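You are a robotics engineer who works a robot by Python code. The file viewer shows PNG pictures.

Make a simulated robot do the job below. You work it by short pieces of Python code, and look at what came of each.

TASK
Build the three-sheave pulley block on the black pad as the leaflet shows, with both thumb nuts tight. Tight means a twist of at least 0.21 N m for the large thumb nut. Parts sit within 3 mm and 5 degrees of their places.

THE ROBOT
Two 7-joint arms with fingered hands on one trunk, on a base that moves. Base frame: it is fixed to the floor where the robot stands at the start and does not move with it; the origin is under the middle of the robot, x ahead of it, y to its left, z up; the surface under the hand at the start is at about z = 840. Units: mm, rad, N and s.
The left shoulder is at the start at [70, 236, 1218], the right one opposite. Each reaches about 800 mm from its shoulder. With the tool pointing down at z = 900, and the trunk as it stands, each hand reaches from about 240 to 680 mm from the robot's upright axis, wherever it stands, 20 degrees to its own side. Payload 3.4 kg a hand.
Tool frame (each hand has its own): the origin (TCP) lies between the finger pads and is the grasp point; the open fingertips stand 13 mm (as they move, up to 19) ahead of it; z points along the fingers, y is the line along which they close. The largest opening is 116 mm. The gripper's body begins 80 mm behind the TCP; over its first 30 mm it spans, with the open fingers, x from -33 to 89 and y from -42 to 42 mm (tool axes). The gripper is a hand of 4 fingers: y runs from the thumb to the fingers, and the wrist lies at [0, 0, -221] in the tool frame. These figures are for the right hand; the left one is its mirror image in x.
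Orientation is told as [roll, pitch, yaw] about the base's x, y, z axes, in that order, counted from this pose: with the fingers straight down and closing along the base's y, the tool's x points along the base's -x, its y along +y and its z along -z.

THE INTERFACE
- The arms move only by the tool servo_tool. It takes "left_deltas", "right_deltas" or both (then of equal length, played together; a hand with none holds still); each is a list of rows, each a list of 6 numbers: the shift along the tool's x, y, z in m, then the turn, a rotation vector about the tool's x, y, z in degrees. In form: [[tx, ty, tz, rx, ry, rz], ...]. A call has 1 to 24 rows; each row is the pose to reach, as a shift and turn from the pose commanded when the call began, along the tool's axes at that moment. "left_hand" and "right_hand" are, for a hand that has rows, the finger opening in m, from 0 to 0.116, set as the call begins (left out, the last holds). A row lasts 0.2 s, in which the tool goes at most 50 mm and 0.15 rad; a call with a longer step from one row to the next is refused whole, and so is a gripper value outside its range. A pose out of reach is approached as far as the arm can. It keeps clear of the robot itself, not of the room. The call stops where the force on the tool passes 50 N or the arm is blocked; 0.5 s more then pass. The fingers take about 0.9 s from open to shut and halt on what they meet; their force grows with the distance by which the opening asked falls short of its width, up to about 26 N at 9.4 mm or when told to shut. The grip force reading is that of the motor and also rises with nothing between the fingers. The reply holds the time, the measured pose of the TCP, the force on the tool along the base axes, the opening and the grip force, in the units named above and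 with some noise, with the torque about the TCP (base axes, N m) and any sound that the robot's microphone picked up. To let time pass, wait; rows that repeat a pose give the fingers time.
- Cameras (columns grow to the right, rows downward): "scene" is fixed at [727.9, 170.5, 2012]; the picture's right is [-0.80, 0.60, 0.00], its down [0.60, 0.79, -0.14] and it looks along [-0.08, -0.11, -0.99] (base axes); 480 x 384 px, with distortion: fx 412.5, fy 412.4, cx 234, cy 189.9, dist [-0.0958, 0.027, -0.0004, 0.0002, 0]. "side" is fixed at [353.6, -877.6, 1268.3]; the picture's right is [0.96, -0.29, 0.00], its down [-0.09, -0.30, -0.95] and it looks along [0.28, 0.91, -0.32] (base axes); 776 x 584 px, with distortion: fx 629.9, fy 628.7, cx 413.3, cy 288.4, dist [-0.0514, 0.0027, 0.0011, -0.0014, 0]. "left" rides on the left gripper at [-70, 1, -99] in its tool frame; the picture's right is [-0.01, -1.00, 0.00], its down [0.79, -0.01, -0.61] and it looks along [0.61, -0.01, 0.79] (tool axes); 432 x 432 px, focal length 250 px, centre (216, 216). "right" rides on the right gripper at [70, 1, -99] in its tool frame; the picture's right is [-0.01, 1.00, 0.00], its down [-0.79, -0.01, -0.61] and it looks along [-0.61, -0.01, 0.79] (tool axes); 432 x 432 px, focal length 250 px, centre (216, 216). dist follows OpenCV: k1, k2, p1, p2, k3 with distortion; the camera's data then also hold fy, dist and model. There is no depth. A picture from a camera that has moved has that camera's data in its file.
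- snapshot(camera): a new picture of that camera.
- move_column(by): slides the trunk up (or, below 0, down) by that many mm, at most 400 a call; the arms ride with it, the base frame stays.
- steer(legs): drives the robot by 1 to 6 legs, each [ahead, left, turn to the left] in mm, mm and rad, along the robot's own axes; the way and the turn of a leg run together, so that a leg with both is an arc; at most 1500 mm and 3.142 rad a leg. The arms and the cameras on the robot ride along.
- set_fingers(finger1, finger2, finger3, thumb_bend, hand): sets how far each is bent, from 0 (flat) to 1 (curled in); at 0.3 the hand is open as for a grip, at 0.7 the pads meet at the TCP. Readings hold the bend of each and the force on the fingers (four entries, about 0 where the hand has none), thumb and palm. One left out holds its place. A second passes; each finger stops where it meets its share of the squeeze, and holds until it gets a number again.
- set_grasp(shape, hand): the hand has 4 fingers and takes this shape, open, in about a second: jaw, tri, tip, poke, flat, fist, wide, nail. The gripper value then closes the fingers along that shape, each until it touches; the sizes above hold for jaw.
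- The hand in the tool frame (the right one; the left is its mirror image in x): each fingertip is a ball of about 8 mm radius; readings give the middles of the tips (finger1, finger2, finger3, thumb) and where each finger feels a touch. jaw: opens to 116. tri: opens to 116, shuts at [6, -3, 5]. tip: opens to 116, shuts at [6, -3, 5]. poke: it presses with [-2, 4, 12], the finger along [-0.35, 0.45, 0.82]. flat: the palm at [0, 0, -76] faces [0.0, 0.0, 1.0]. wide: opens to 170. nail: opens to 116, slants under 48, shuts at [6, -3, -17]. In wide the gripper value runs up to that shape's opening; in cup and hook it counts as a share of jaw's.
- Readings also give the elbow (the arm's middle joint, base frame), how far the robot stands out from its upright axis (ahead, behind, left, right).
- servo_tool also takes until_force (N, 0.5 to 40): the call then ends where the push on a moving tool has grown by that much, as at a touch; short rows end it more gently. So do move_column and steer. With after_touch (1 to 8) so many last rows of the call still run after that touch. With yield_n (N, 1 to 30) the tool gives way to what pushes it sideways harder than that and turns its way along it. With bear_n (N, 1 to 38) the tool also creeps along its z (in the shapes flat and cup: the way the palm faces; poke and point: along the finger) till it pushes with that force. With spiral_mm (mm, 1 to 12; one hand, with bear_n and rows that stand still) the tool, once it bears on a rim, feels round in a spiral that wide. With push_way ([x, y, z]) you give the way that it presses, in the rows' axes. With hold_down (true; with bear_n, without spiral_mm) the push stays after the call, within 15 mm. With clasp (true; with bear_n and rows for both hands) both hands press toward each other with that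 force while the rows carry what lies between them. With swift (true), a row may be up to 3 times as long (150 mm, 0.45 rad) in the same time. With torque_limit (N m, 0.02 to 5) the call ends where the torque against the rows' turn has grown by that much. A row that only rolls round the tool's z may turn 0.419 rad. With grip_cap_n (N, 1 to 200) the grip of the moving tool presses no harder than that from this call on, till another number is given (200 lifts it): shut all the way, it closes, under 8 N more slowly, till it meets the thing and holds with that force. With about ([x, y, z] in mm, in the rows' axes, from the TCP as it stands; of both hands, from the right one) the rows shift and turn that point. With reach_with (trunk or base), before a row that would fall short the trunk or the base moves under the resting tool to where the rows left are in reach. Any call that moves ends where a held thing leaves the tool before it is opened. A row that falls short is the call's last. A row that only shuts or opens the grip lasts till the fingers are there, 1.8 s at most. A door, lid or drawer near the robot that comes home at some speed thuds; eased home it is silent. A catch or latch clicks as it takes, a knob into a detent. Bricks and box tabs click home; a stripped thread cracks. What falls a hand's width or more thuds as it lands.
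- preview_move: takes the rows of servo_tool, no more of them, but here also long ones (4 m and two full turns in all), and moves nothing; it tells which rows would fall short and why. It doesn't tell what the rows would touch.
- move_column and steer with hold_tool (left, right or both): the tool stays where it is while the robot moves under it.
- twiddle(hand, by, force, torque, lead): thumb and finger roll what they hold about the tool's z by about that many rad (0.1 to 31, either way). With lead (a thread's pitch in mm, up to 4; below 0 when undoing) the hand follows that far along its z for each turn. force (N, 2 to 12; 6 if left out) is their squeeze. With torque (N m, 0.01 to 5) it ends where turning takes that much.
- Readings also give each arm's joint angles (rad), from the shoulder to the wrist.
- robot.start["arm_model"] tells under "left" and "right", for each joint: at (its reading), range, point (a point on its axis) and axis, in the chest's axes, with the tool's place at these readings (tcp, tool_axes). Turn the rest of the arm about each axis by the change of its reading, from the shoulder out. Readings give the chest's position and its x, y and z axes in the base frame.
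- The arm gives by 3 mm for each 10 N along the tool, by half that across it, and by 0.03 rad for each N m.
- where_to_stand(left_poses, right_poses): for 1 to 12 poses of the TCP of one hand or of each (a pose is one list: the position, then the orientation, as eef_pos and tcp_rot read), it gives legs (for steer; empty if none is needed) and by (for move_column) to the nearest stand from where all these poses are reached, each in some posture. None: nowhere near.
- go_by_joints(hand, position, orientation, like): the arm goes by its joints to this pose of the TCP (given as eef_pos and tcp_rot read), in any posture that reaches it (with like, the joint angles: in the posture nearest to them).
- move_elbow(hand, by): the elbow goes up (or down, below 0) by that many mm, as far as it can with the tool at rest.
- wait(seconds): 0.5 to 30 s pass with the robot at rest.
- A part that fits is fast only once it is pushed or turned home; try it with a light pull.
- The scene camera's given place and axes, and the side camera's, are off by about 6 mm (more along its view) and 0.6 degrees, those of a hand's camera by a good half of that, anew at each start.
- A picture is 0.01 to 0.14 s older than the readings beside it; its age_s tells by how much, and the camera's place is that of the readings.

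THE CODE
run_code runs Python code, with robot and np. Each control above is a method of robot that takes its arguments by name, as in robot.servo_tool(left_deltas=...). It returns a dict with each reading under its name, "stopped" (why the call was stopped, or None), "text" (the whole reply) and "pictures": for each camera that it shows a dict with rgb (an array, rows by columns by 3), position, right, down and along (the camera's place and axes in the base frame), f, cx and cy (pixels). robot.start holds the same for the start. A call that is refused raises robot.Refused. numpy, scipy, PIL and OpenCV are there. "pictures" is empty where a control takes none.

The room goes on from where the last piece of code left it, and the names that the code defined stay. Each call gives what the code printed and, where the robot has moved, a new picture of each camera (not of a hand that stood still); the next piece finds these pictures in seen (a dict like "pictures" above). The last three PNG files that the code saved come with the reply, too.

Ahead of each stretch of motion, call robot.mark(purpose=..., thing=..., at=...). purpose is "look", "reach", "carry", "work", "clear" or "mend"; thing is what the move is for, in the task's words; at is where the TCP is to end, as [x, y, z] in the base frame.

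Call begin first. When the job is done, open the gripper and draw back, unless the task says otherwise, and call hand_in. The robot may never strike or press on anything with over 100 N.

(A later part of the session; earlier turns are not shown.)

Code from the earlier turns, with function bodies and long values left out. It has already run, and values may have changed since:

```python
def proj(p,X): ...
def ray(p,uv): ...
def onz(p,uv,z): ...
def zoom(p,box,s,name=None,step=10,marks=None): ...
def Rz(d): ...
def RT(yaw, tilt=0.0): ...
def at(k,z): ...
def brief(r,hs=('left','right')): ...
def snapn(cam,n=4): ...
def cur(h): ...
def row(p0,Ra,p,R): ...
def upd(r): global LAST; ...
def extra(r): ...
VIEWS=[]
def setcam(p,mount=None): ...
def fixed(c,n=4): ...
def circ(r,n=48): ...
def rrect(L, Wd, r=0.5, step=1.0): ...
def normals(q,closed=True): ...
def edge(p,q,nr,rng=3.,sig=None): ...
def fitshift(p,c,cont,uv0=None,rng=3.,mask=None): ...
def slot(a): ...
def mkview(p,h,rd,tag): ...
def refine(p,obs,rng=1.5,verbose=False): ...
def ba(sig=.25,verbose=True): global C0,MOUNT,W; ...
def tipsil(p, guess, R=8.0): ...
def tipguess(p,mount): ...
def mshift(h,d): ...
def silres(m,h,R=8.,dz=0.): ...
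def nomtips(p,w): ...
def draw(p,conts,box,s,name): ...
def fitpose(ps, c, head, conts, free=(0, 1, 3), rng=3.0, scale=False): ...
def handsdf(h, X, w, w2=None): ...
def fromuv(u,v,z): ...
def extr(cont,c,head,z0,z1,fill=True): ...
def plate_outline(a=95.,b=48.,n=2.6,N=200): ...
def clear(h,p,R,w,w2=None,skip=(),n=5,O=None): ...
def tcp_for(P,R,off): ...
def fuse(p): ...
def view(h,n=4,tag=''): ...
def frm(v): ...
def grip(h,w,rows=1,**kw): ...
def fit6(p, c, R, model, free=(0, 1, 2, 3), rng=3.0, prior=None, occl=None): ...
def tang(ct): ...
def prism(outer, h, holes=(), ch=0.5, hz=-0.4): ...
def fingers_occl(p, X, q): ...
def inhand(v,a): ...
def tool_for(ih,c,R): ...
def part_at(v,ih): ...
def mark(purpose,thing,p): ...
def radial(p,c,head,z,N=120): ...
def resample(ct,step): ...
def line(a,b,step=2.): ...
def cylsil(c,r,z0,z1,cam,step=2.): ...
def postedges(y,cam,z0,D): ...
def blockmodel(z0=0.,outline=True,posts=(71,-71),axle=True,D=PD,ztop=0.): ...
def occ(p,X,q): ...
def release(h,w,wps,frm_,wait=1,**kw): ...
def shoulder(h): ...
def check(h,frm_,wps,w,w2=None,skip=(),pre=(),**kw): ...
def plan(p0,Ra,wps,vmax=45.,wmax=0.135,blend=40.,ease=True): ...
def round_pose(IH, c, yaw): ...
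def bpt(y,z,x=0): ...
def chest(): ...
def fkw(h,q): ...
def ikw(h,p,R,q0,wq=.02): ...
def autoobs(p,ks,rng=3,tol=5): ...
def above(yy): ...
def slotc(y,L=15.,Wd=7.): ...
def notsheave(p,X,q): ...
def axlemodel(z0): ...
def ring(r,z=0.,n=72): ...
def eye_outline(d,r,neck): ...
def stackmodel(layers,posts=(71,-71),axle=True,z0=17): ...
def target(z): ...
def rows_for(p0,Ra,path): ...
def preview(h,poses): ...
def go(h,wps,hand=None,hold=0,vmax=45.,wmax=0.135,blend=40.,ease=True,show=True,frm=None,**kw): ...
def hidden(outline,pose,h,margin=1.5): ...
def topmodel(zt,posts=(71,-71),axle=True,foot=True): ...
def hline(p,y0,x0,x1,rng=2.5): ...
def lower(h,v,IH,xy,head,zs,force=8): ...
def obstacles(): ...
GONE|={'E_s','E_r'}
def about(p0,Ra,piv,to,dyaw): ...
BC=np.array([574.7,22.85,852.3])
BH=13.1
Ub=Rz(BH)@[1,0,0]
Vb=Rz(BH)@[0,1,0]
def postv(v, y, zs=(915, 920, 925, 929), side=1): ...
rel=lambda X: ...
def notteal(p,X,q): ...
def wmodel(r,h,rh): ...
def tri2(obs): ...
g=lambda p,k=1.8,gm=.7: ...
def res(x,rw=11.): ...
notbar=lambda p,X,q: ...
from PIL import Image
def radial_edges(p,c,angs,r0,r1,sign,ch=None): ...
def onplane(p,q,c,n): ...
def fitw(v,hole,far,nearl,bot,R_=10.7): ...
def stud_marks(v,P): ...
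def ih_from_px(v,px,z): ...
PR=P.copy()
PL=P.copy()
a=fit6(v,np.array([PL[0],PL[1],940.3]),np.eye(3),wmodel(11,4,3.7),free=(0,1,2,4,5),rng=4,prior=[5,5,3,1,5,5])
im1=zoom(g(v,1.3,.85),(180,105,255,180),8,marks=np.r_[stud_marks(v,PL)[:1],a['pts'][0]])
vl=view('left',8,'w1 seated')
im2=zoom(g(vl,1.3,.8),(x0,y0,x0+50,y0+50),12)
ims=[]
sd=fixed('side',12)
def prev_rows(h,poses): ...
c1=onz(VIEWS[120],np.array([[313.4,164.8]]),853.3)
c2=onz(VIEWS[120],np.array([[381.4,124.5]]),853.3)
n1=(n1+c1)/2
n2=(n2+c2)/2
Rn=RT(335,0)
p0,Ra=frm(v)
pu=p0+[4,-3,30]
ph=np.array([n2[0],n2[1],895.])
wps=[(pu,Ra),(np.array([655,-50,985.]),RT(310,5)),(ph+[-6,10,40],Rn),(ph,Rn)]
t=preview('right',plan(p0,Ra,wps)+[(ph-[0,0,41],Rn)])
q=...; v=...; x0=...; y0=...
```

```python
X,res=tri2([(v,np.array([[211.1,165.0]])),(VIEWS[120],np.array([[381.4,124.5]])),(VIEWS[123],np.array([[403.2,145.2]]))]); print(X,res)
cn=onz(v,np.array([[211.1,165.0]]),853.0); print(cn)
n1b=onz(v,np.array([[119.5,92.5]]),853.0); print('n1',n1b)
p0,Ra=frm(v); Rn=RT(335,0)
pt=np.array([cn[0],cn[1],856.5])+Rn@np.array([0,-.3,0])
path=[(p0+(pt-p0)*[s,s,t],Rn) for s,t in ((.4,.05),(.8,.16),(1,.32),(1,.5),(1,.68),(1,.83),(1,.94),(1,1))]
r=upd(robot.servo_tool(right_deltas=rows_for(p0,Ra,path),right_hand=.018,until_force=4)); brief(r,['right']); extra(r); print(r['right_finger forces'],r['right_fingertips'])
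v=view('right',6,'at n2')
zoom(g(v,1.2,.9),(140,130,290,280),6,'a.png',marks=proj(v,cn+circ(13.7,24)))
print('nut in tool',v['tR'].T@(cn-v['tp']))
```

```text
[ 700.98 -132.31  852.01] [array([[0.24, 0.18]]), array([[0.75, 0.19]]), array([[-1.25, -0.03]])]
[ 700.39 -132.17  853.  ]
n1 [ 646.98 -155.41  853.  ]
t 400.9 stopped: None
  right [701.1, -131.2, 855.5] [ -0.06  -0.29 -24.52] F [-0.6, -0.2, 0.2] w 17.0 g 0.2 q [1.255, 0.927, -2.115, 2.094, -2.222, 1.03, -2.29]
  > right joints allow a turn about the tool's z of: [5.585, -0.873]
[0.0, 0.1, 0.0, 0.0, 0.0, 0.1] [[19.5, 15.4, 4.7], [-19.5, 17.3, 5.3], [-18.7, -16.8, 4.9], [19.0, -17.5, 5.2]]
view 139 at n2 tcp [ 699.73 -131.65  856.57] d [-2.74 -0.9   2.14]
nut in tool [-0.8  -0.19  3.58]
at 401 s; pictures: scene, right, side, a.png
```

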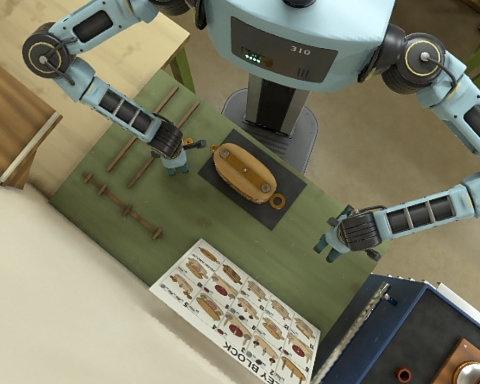

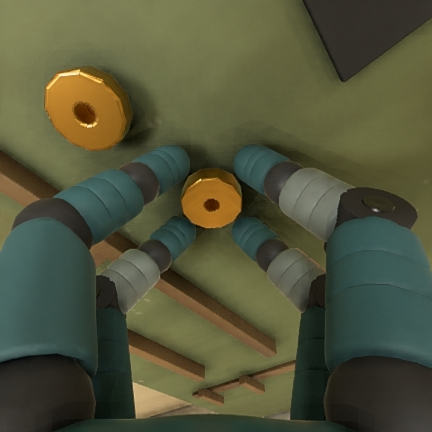

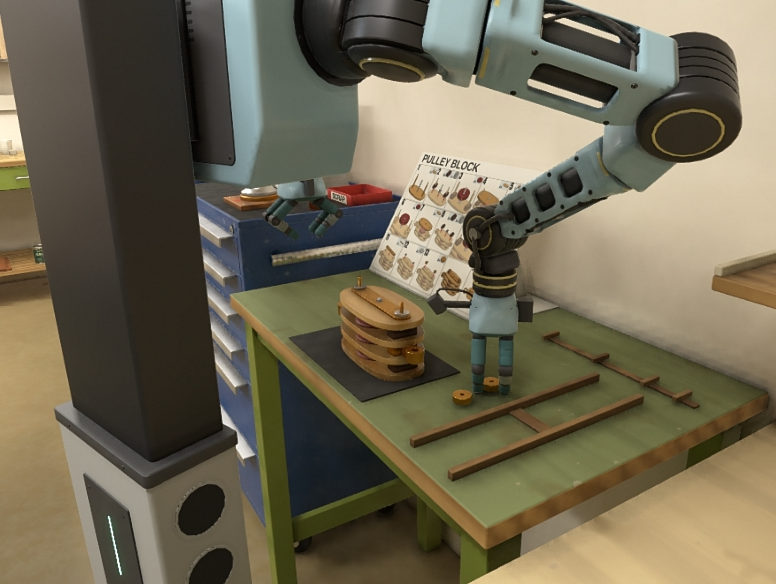

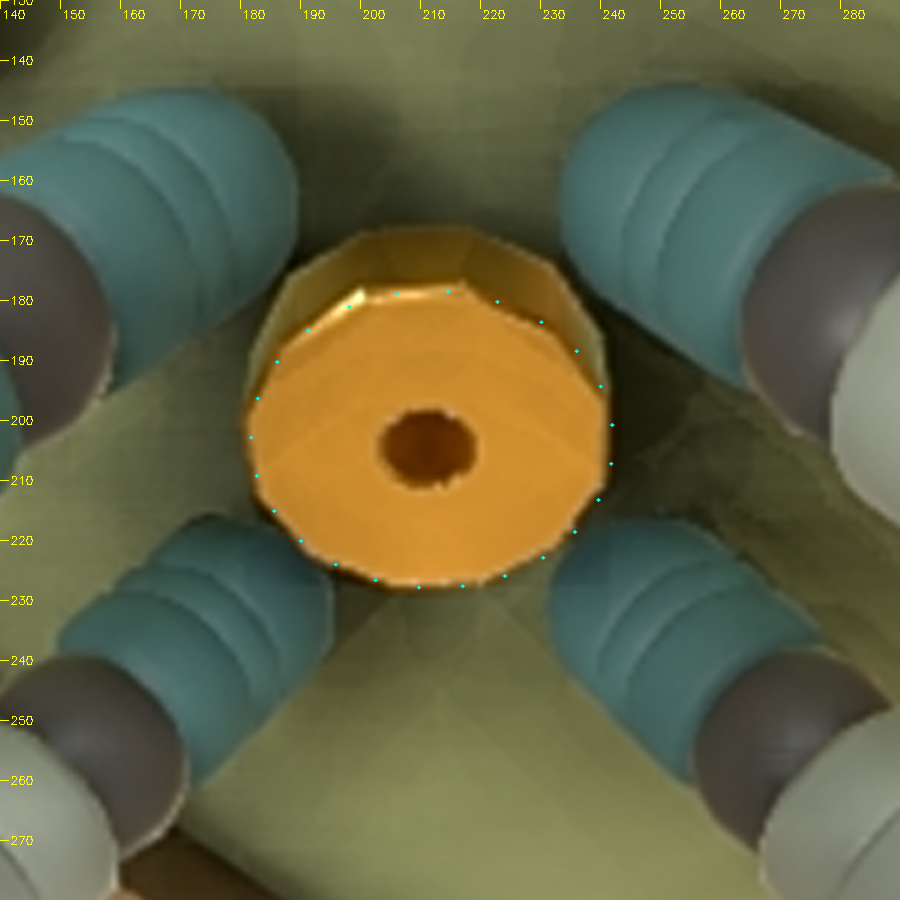

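```python
p0,Ra=frm(v); d=Ra@np.array([-.6,-.3,0])
path=[(p0+d+[0,0,z],Ra) for z in (-1.8,-3.0)]
r=upd(robot.servo_tool(right_deltas=rows_for(p0,Ra,path),until_force=3)); brief(r,['right']); extra(r); print(r['right_finger forces'])
r=grip('right',0,rows=1,grip_cap_n=14); print(r.get('right_touch'))
v=view('right',6,'grip n2')
zoom(g(v,1.2,.9),(140,130,290,280),6,'a.png',marks=proj(v,cn+circ(13.7,24)))
print('nut in tool',v['tR'].T@(cn-v['tp']))
```

```text
t 402.0 stopped: stopped in row 2 (right hand): the force on the tool changed by as much as was asked; the commanded pose now lies on the row's line, as far along as the tool got
  right [701.3, -131.3, 853.5] [ -0.06  -0.17 -24.58] F [-0.3, 0.4, 0.7] w 17.0 g 0.0 q [1.251, 0.927, -2.115, 2.089, -2.222, 1.026, -2.29]
  > right joints allow a turn about the tool's z of: [6.109, -0.873]
  > stopped in row 2 (right hand): the force on the tool changed by as much as was asked; the commanded pose now lies on the row's line, as far along as the tool got
[0.4, 0.0, 0.0, 0.0, 1.0, 0.0]
t 402.9 stopped: None
  right [699.3, -132.1, 854.3] [ -0.06  -0.17 -24.52] F [-0.6, 0.2, 1.6] w 0.0 g 9.3 q [1.251, 0.927, -2.115, 2.089, -2.22, 1.026, -2.292]
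  tips [[19.1, 8.2, 4.3], [-19.0, 8.0, 5.9], [-18.6, -7.1, 4.4], [19.6, -6.2, 6.1]] ff [1.8, 1.5, 1.2, 0.1, 2.8, 0.0]
  > right joints allow a turn about the tool's z of: [6.109, -0.873]
[[16.5, 3.9, 8.1], [-13.7, 4.5, 6.5], [-13.3, -3.0, 4.4], [17.3, -4.2, 8.7]]
view 140 grip n2 tcp [ 699.52 -132.34  854.59] d [ 0.44 -0.47  0.59]
nut in tool [-0.71  0.52  1.59]
at 403 s; pictures: scene, right, side, a.png
```

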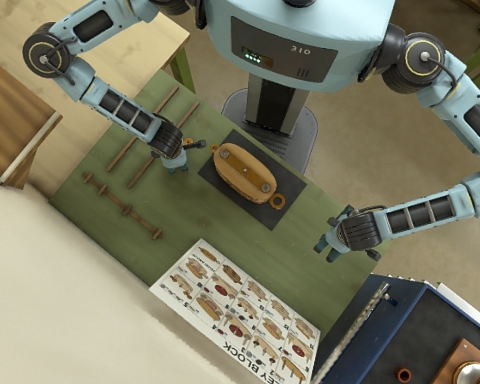

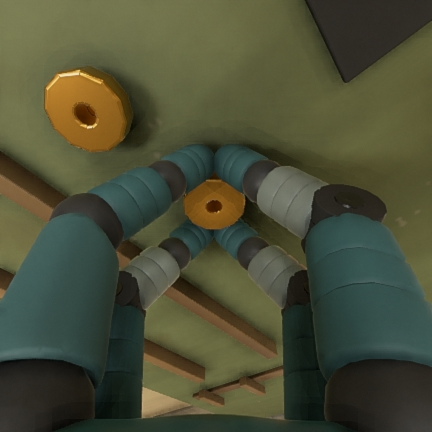

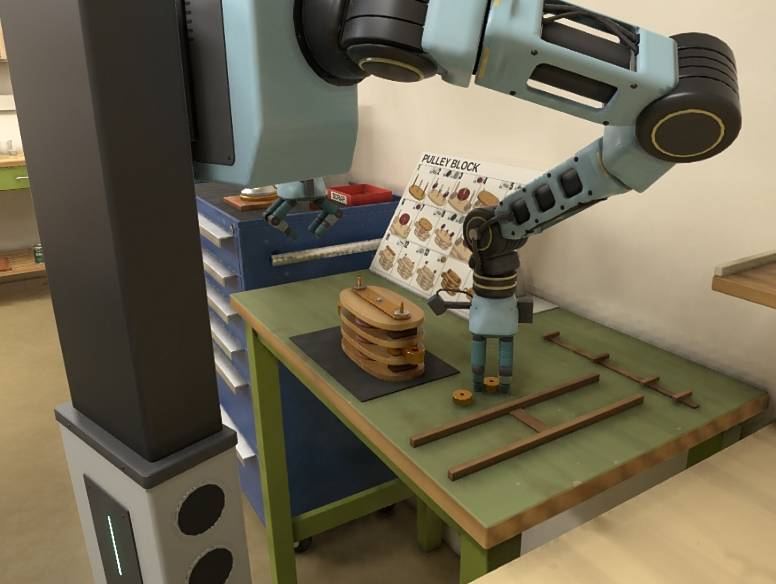

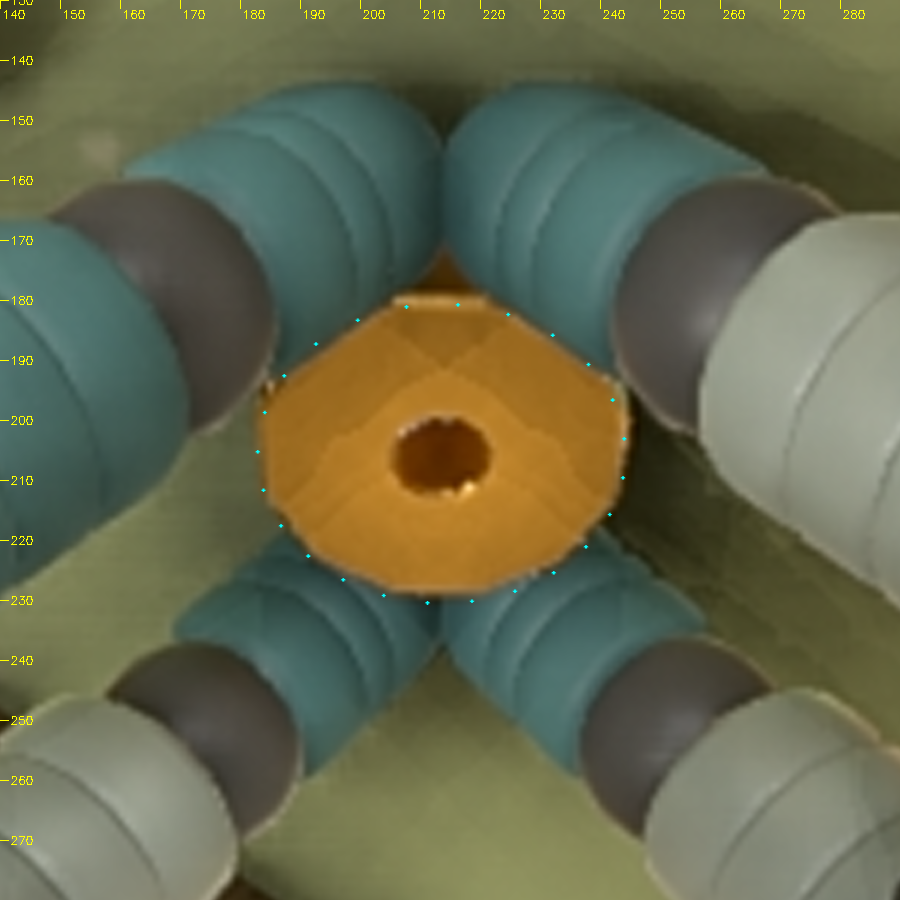

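```python
p0,Ra=frm(v)
mark('carry','thumb nut',[PL[0],PL[1],970])
path=[(p0+[0,0,z],Ra) for z in (.8,3,9,18,28)]
r=upd(robot.servo_tool(right_deltas=rows_for(p0,Ra,path),right_hand=0.,grip_cap_n=26)); brief(r,['right']); extra(r); print(r['right_finger forces'],r.get('right_touch'),r['right_fingertips'],r['right_bend'])
v=view('right',6,'n2 lifted')
zoom(g(v,1.2,.9),(165,150,265,250),9,'a.png')
sd=fixed('side',10); q=proj(sd,v['tp'][None])[0]; x0,y0=int(q[0])-25,int(q[1])-25
zoom(g(sd,1.3,.85),(x0,y0,x0+50,y0+50),16,'b.png')
```

```text
t 404.5 stopped: None
  right [700.8, -132.5, 881.1] [ -0.06  -0.29 -24.58] F [-0.4, 0.0, -0.7] w 0.0 g 26.1 q [1.306, 0.979, -2.098, 2.173, -2.182, 1.082, -2.306]
  > right joints allow a turn about the tool's z of: [5.585, -0.873]
[0.0, 0.1, 0.0, 0.0, 0.1, 0.0] None [[19.2, 4.0, 4.3], [-19.4, 1.8, 3.3], [-19.0, -3.5, 4.1], [20.4, -2.0, 3.8]] [0.72, 0.73, 0.72, 0.71]
view 141 n2 lifted tcp [ 700.06 -132.91  881.74] d [-1.48 -0.82  1.29]
at 405 s; pictures: scene, right, side, a.png, b.png
```

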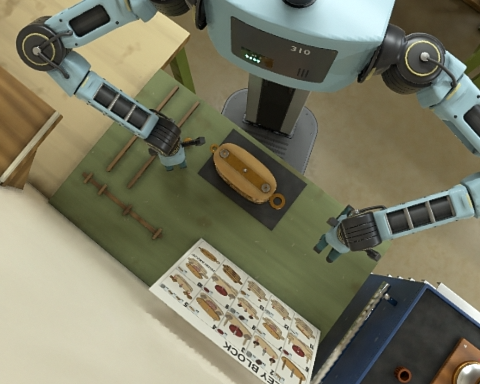

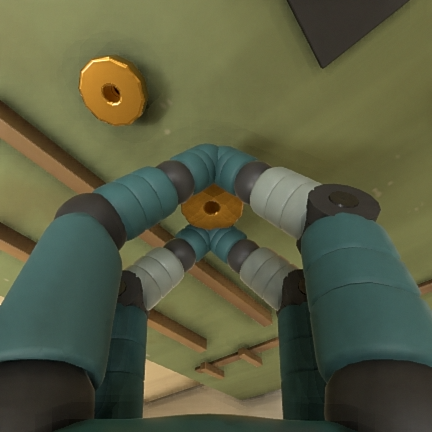

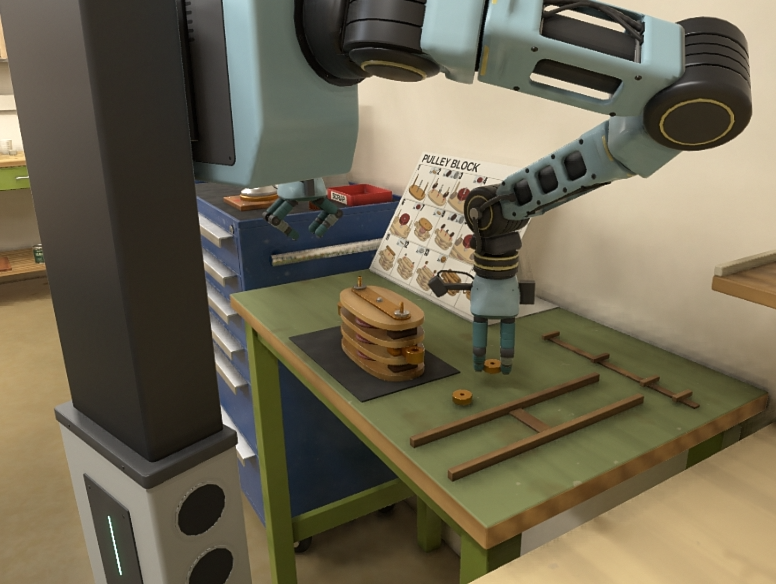

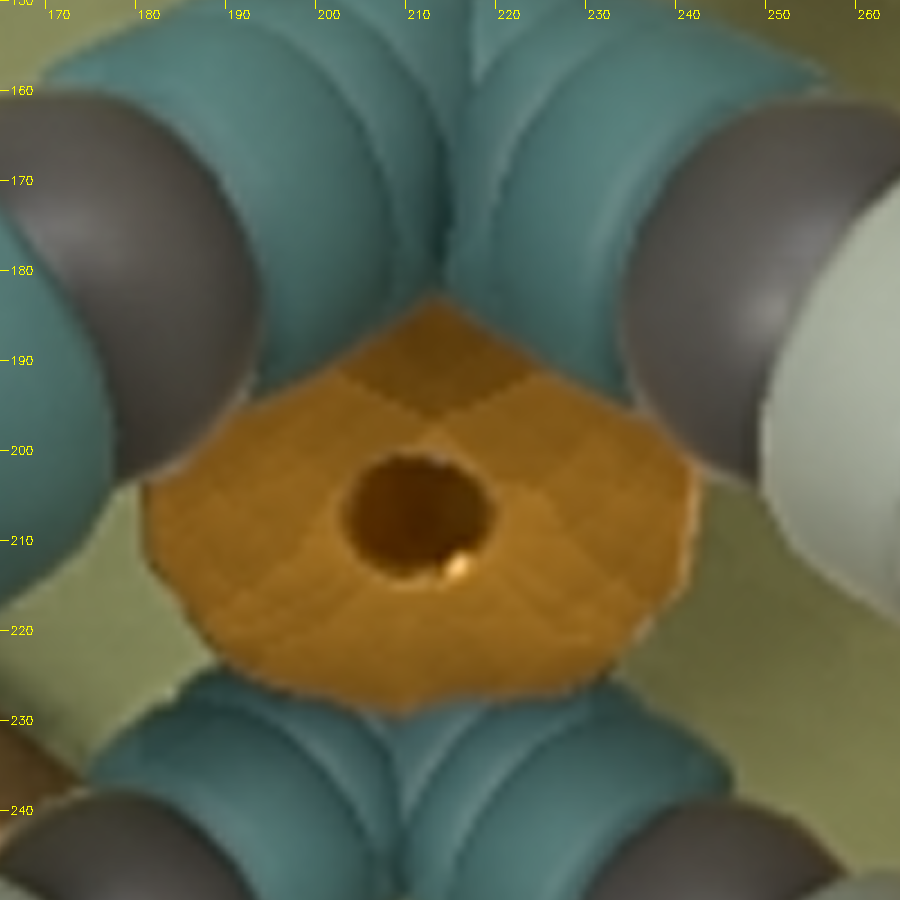

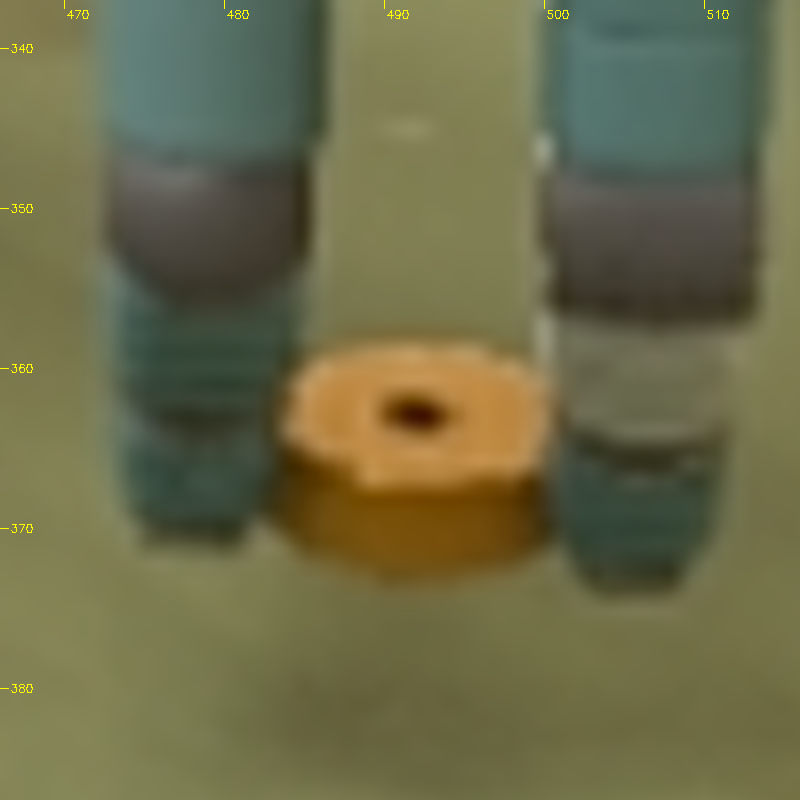

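```python
s=robot.snapshot(camera='right'); print({k:(s[k] if k not in('pictures',) else '') for k in s})
print(r['text'])
v2=view('right',6,'n2 lifted again')
ims=[zoom(g(VIEWS[i],1.4,.85),(160,135,270,265),5) for i in (140,142)]
Image.fromarray(np.hstack(ims)).save('a.png')
print(np.abs(v2['f32']-v['f32'])[190:230,185:240].mean(), v2['f'])
```

```text
{'stopped': None, 'text': 'taken', 'taken': '', 'pictures': ''}
clock: 404.5
left_eef_pos: [500.3, 293.8, 975.0]
left_tcp_rot: [0.006, 0.006, 1.801]
left_ft_force: [0.4, 0.6, -0.3]
left_ft_torque: [-0.01, -0.04, 0.03]
left_width: 32.7
left_grip_force: 0.1
left_shape: nail
left_bend: [0.62, 0.62, 0.63, 0.48]
left_finger forces: [0.0, 0.0, 0.0, 0.0, 0.0, 0.0]
left_fingertips: [[-19.0, 23.0, -16.9], [18.9, 23.5, -16.6], [18.7, -23.9, -16.9], [-18.4, -24.9, -17.7]]
left_joint angles: [1.349, 1.246, -1.756, 2.145, -1.847, 1.283, 0.59]
left_elbow: [219.0, 369.1, 1289.6]
right_eef_pos: [700.8, -132.5, 881.1]
right_tcp_rot: [-0.001, -0.005, -0.429]
right_ft_force: [-0.4, 0.0, -0.7]
right_ft_torque: [-0.02, 0.01, 0.01]
right_width: 0.0
right_grip_force: 26.1
right_shape: tip
right_bend: [0.72, 0.73, 0.72, 0.71]
right_finger forces: [0.0, 0.1, 0.0, 0.0, 0.1, 0.0]
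right_fingertips: [[19.2, 4.0, 4.3], [-19.4, 1.8, 3.3], [-19.0, -3.5, 4.1], [20.4, -2.0, 3.8]]
right_joint angles: [1.306, 0.979, -2.098, 2.173, -2.182, 1.082, -2.306]
right_elbow: [776.3, -381.2, 1262.3]
right joints allow a turn about the tool's z of: [5.585, -0.873]
trunk travel left (down, up): [-828.0, 112.0]
robot x, y, heading: [337.5, -136.6, 0.59]
stands out: [453.0, 263.0, 554.0, 520.0]
chest position: [338.4, -133.5, 1321.3]
chest axes: [[0.8352, 0.55, -0.0022], [-0.55, 0.8352, -0.0002], [0.0017, 0.0014, 1.0]]
view 142 n2 lifted again tcp [ 700.06 -132.91  881.74] d [-1.48 -0.82  1.29]
0.5369444 250.5
at 405 s; pictures: a.png
```

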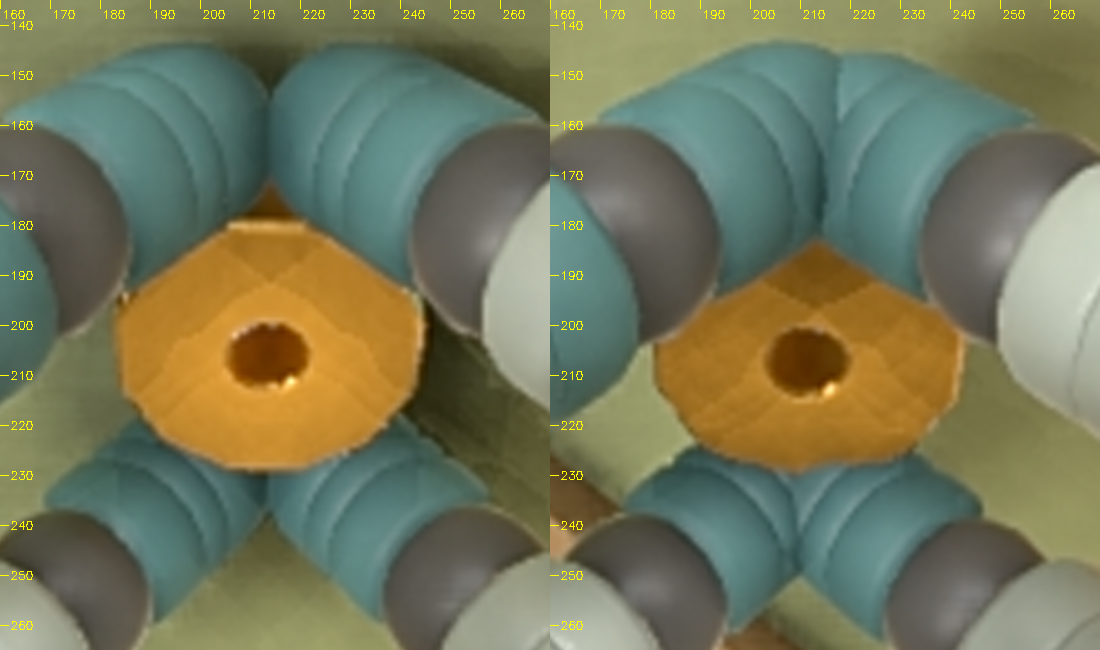

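```python
def ih_x0(v,px,x=0.):
    d=v['tR'].T@ray(v,np.array([px],float))[0]; o=v['tR'].T@(v['position']-v['tp']); return o+d*(x-o[0])/d[0]
print(ih_x0(VIEWS[140],(213.6,206)),ih_x0(v,(211.5,207.3)))
IN=ih_x0(v,(211.5,207.3))
GONE.add('n2')
PL=np.array([560.2,91.3,936.4])
Rs=RT(373.1,0)
p=tcp_for([PL[0],PL[1],957.3+10+12.8],Rs,IN)
p0,Ra=frm(v)
wps=[(p0+[-6,22,70],RT(342,0)),(p0+(p-p0)*[.45,.55,0]+[0,0,112],RT(360,0)),(p+[14,-14,7],Rs),(p,Rs)]
check('right',frm(v),wps,0,0,vmax=38)
t=preview('right',plan(p0,Ra,wps,vmax=38))
if t.startswith('every row'):
    r=go('right',wps,vmax=38,frm=frm(v)); extra(r); print(r['right_finger forces'],r['right_fingertips'])
    v=view('right',6,'n2 hover')
    zoom(g(v,1.2,.9),(0,0,432,432),2.3,'a.png',step=50,marks=stud_marks(v,PL))
    vl=view('left',8,'n2 hover from left'); q=proj(vl,[[PL[0],PL[1],957]])[0]; x0,y0=int(q[0])-35,int(q[1])-35
    zoom(g(vl,1.3,.8),(x0,y0,x0+70,y0+70),13,'b.png',marks=stud_marks(vl,PL)[:1])
else: print(t)
```

```text
[0.   0.56 1.67] [ 0.   -0.37  0.68]
12 rows; reach 293 405 clear [((15.2, 'tipL', 'dist+1+1'), 10), ((16.0, 'tipL', 'dist+1+1'), 11), ((16.2, 'tipL', 'dist+1+1'), 9)]
every row is in reach
t 407.7 stopped: None
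  right [561.6, 92.7, 982.1] [ 0.34  0.23 13.01] F [0.0, 0.7, -0.7] w 0.0 g 26.3 q [1.424, 0.084, -1.822, 1.812, -1.782, 1.346, -2.587]
  err [1.48 1.04 1.32] [ 0.28  0.3  -0.09]
  > right joints allow a turn about the tool's z of: [5.934, -0.349]
[0.1, 0.0, 0.1, 0.1, 0.0, 0.1] [[19.2, 4.0, 4.3], [-19.0, 0.9, 2.9], [-18.9, -5.2, 3.5], [20.4, -2.0, 3.8]]
view 143 n2 hover tcp [560.98  92.56 981.79] d [-1.24 -0.29 -0.62]
view 144 n2 hover from left tcp [499.95 293.89 973.84] d [ 0.1  -0.02 -0.72]
at 408 s; pictures: scene, right, side, a.png, b.png
```

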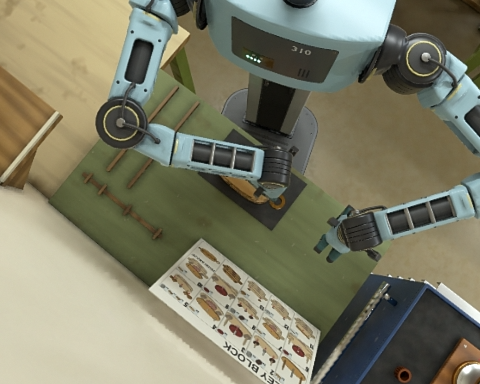

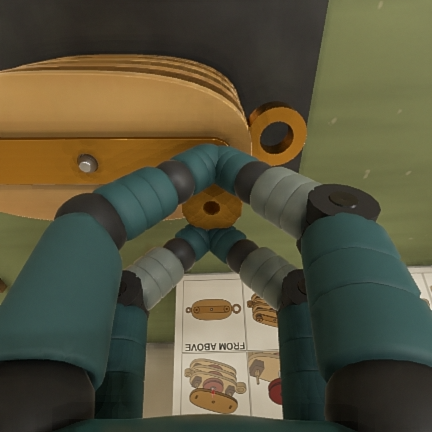

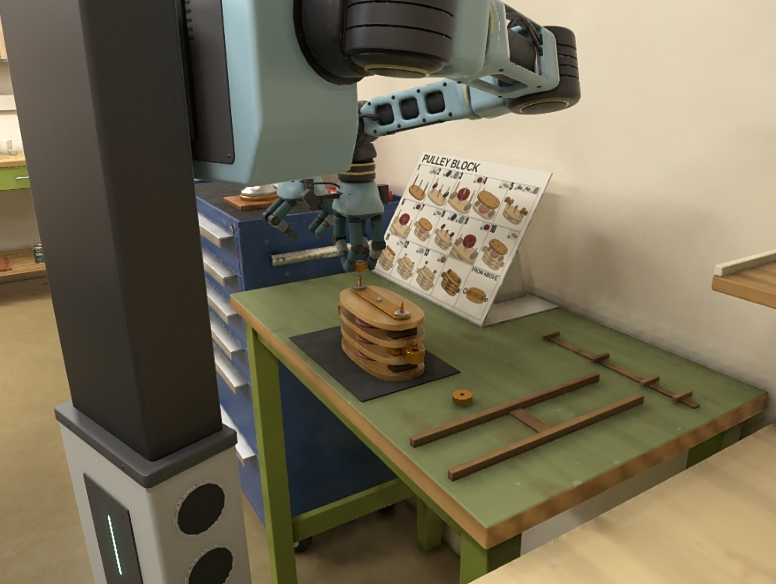

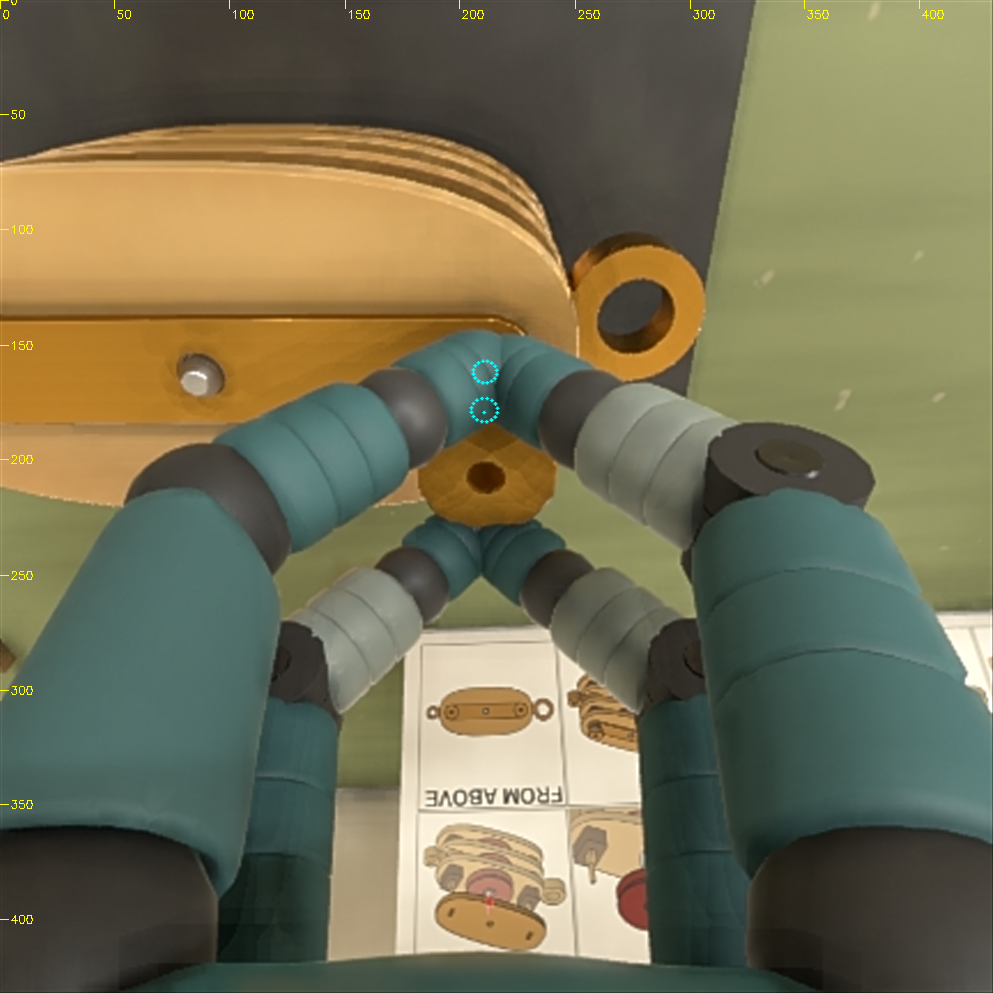

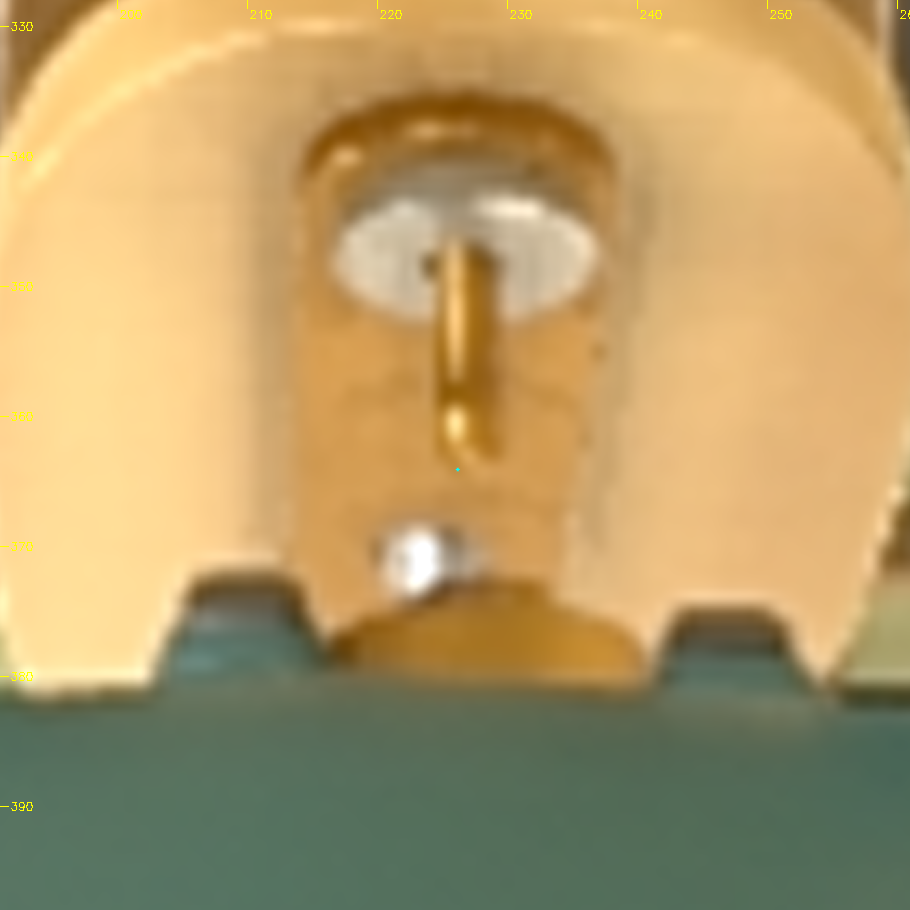

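```python
def fitblock(v,zt=80.7,free=(0,1,2,3)):
    a=fit6(v,BC+Ub*1.,Rz(BH),topmodel(zt,posts=(),axle=True),free=free,rng=4,prior=[6,6,3,2,1,1],occl=fingers_occl); return a
for vv in (VIEWS[136],v):
    a=fitblock(vv); Pp=a['c']+a['R']@np.array([0,71,84.1]); print(vv['id'],a['x'].round(2),a['e'],a['n'],'post',Pp.round(2))
st=onz(VIEWS[136],np.array([[218.2,170.2]]),957.3); print('stud tip in 136',st)
zoom(g(v,1.2,.9),(0,50,300,230),3.6,'a.png',step=20,marks=a['pts'][0])
IN=ih_x0(v,(211.2,207.6)); cN=v['tp']+v['tR']@IN; print(IN,cN, 'nut-post',((cN-Pp)@Ub,(cN-Pp)@Vb))
zoom(g(v,1.4,.85),(180,180,245,240),12,'b.png')
```

```text
136 [ 0.88  0.09  1.28 -0.54  0.    0.  ] 0.12098325732178847 89 post [561.11  92.47 937.68]
143 [-0.87 -1.64  2.55  0.09  0.    0.  ] 0.1023394593997138 91 post [558.6   90.57 938.95]
stud tip in 136 [560.76  91.21 957.3 ]
[ 0.   -0.5   0.45] [561.09  92.07 981.34] nut-post (np.float64(2.763377749217724), np.float64(0.9016409196709082))
at 408 s; pictures: a.png, b.png
```

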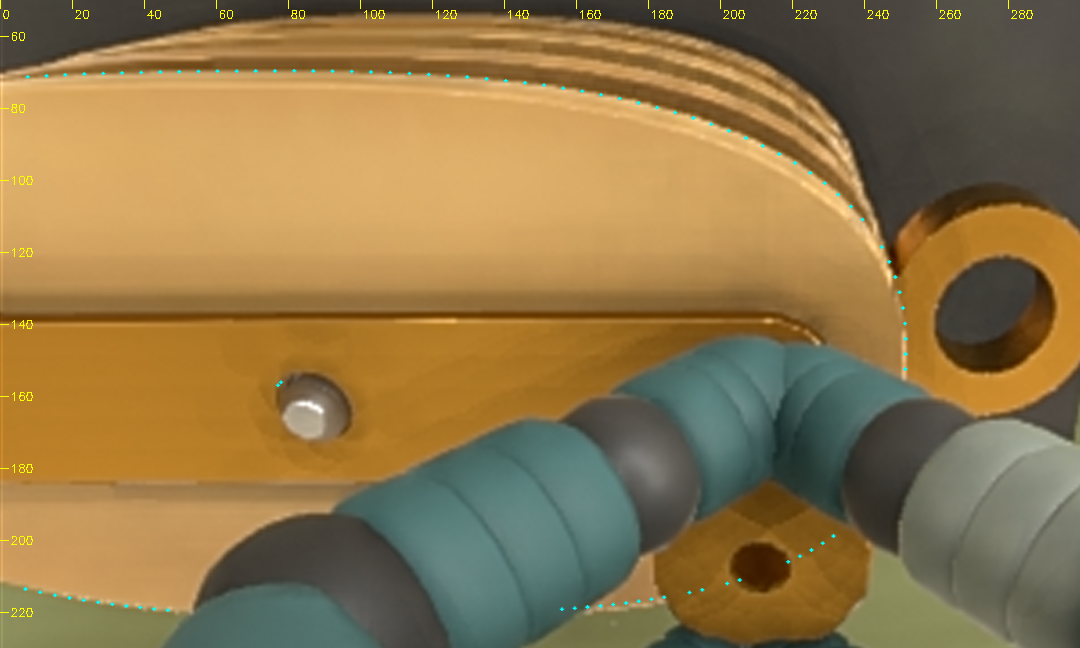

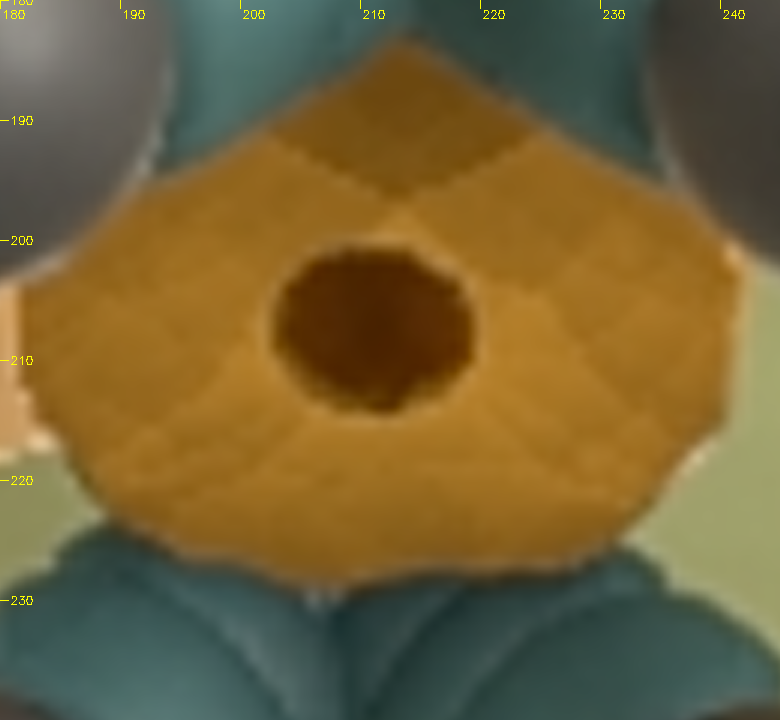

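```python
p0,Ra=frm(v)
d=-1.3*Ub-1.0*Vb
path=[(p0+d*s+[0,0,z],Rs) for s,z in ((.7,-2.5),(1,-5),(1,-6.5))]
r=upd(robot.servo_tool(right_deltas=rows_for(p0,Ra,path),until_force=3)); brief(r,['right']); extra(r)
v=view('right',6,'n2 over tip')
a=fitblock(v); Pp=a['c']+a['R']@np.array([0,71,84.1]); cN=v['tp']+v['tR']@IN; print(a['x'].round(2),a['e'],'nut-post',((cN-Pp)@Ub,(cN-Pp)@Vb,cN[2]-Pp[2]))
vl=view('left',12,'n2 over tip from left')
zoom(g(vl,1.3,.8),(200,338,256,384),17,'b.png',step=5)
sd=fixed('side',12); q=proj(sd,[[PL[0],PL[1],960]])[0]; x0,y0=int(q[0])-22,int(q[1])-24
zoom(g(sd,1.4,.8),(x0,y0,x0+44,y0+44),20,'a.png',step=5)
```

```text
t 409.0 stopped: None
  right [560.8, 89.5, 975.2] [-0.17 -0.11 13.01] F [0.2, -0.3, 0.2] w 0.0 g 26.2 q [1.415, 0.077, -1.838, 1.803, -1.794, 1.344, -2.581]
  > right joints allow a turn about the tool's z of: [5.934, -0.349]
view 145 n2 over tip tcp [560.1   89.8  974.97] d [-1.4   0.59 -0.46]
[-1.77 -0.86  4.05 -0.51  0.    0.  ] 0.1241527995472188 nut-post (np.float64(1.23921717227354), np.float64(-2.5482229850671385), np.float64(34.06773337084678))
view 146 n2 over tip from left tcp [499.95 293.89 973.84] d [ 0.1  -0.02 -0.72]
at 409 s; pictures: scene, right, side, b.png, a.png
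```

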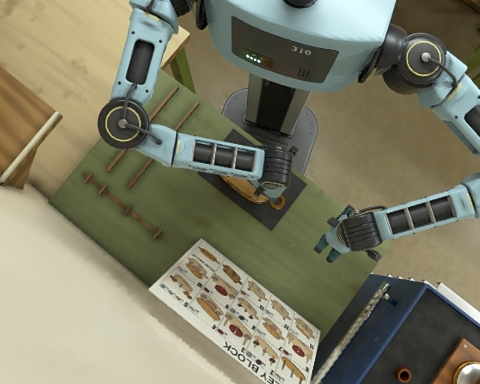

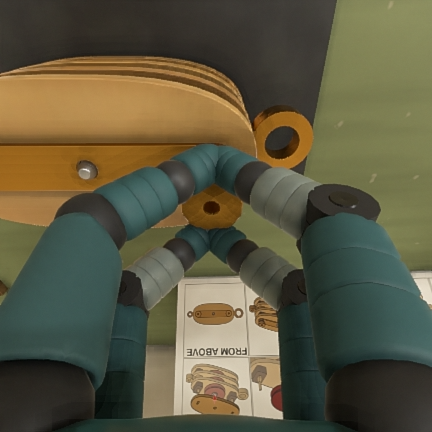

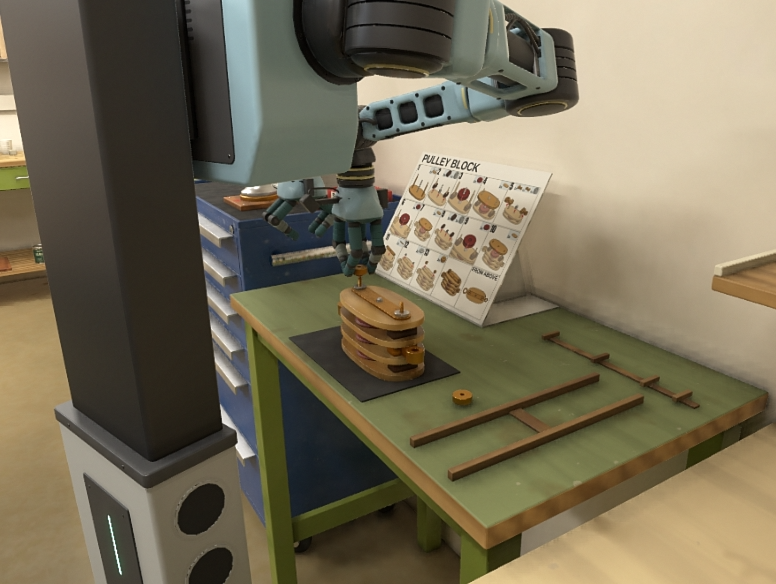

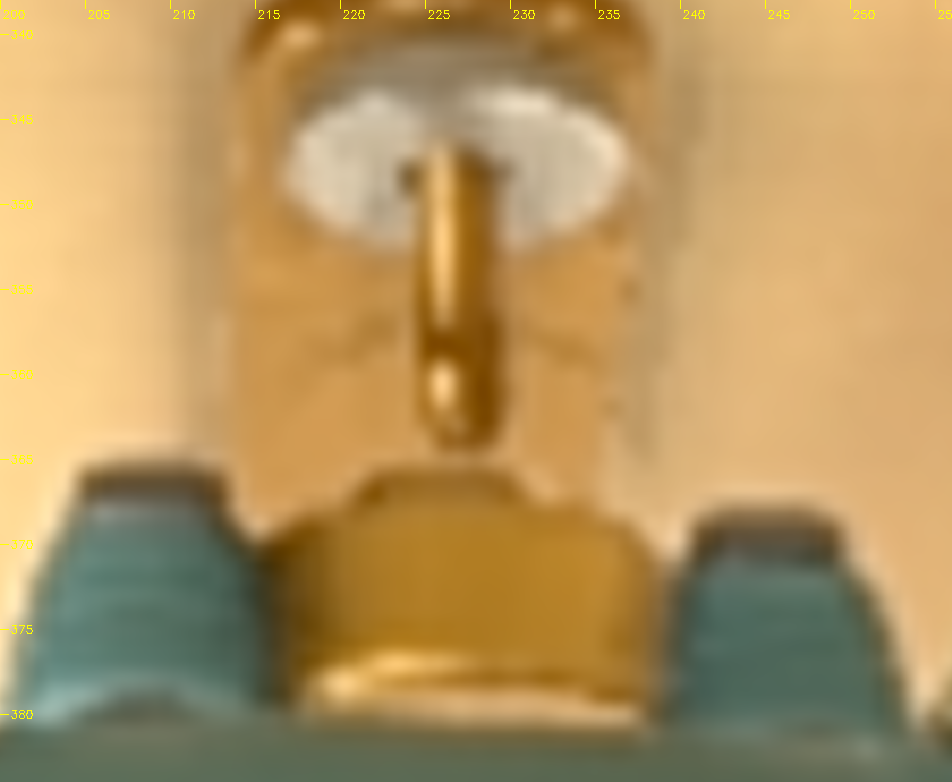

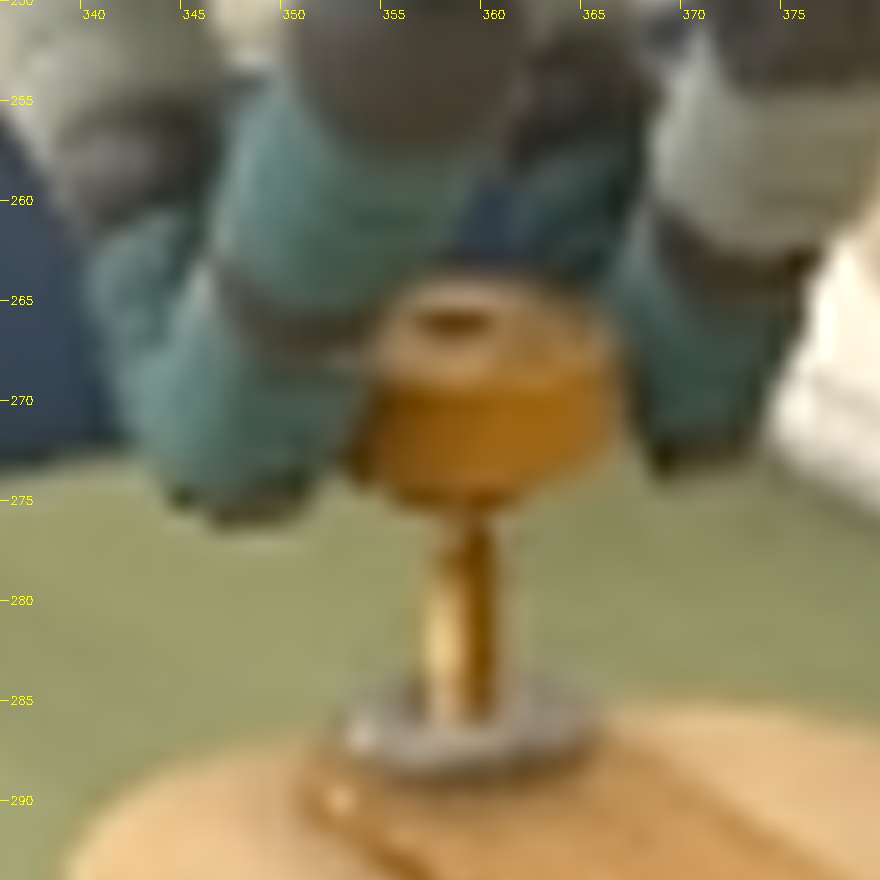

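```python
p0,Ra=frm(v)
d=.4*Ub+1.6*Vb
path=[(p0+d*s+[0,0,z],Ra) for s,z in ((1,0),(1,-1.2),(1,-2.6),(1,-4),(1,-5.5),(1,-7),(1,-8.5))]
r=upd(robot.servo_tool(right_deltas=rows_for(p0,Ra,path),until_force=3)); brief(r,['right']); extra(r); print(r['right_finger forces'],r.get('right_touch'),r['right_ft_torque'])
def nutlook(tag,P=None,left=True):
    global v,vl
    P=PL if P is None else P
    v=view('right',6,tag)
    ims=[zoom(g(v,1.4,.85),(176,176,246,246),8.58)[:600,:600]]
    sd=fixed('side',12); q=proj(sd,[[P[0],P[1],955]])[0]; x0,y0=int(q[0])-20,int(q[1])-20
    ims.append(zoom(g(sd,1.4,.8),(x0,y0,x0+40,y0+40),15,step=5))
    if left:
        vl=view('left',12,tag+' from left'); ims.append(zoom(g(vl,1.3,.8),(202,334,252,384),12,step=5))
    Image.fromarray(np.hstack(ims)).save('a.png')
nutlook('n2 touch')
a=fitblock(v); Pp=a['c']+a['R']@np.array([0,71,84.1]); cN=v['tp']+v['tR']@IN; print(a['x'].round(2),a['e'],'nut-post',((cN-Pp)@Ub,(cN-Pp)@Vb,cN[2]-Pp[2]))
```

```text
t 410.8 stopped: None
  right [561.3, 92.2, 965.9] [-0.17 -0.11 13.01] F [0.1, -0.2, -0.4] w 0.0 g 27.1 q [1.403, 0.07, -1.85, 1.784, -1.805, 1.33, -2.588]
  > right joints allow a turn about the tool's z of: [6.109, -0.349]
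[0.0, 0.1, 0.0, 0.0, 0.1, 0.0] None [0.02, -0.01, 0.01]
view 147 n2 touch tcp [561.14  91.46 966.47] d [-0.32 -1.47  1.14]
view 148 n2 touch from left tcp [499.9  293.94 973.84] d [ 0.2   0.08 -0.72]
[-0.95 -1.09  2.93 -0.09  0.    0.  ] 0.1353749312008493 nut-post (np.float64(2.4039587353378495), np.float64(-0.7568638690178692), np.float64(26.697560294627124))
at 411 s; pictures: scene, right, side, a.png
```

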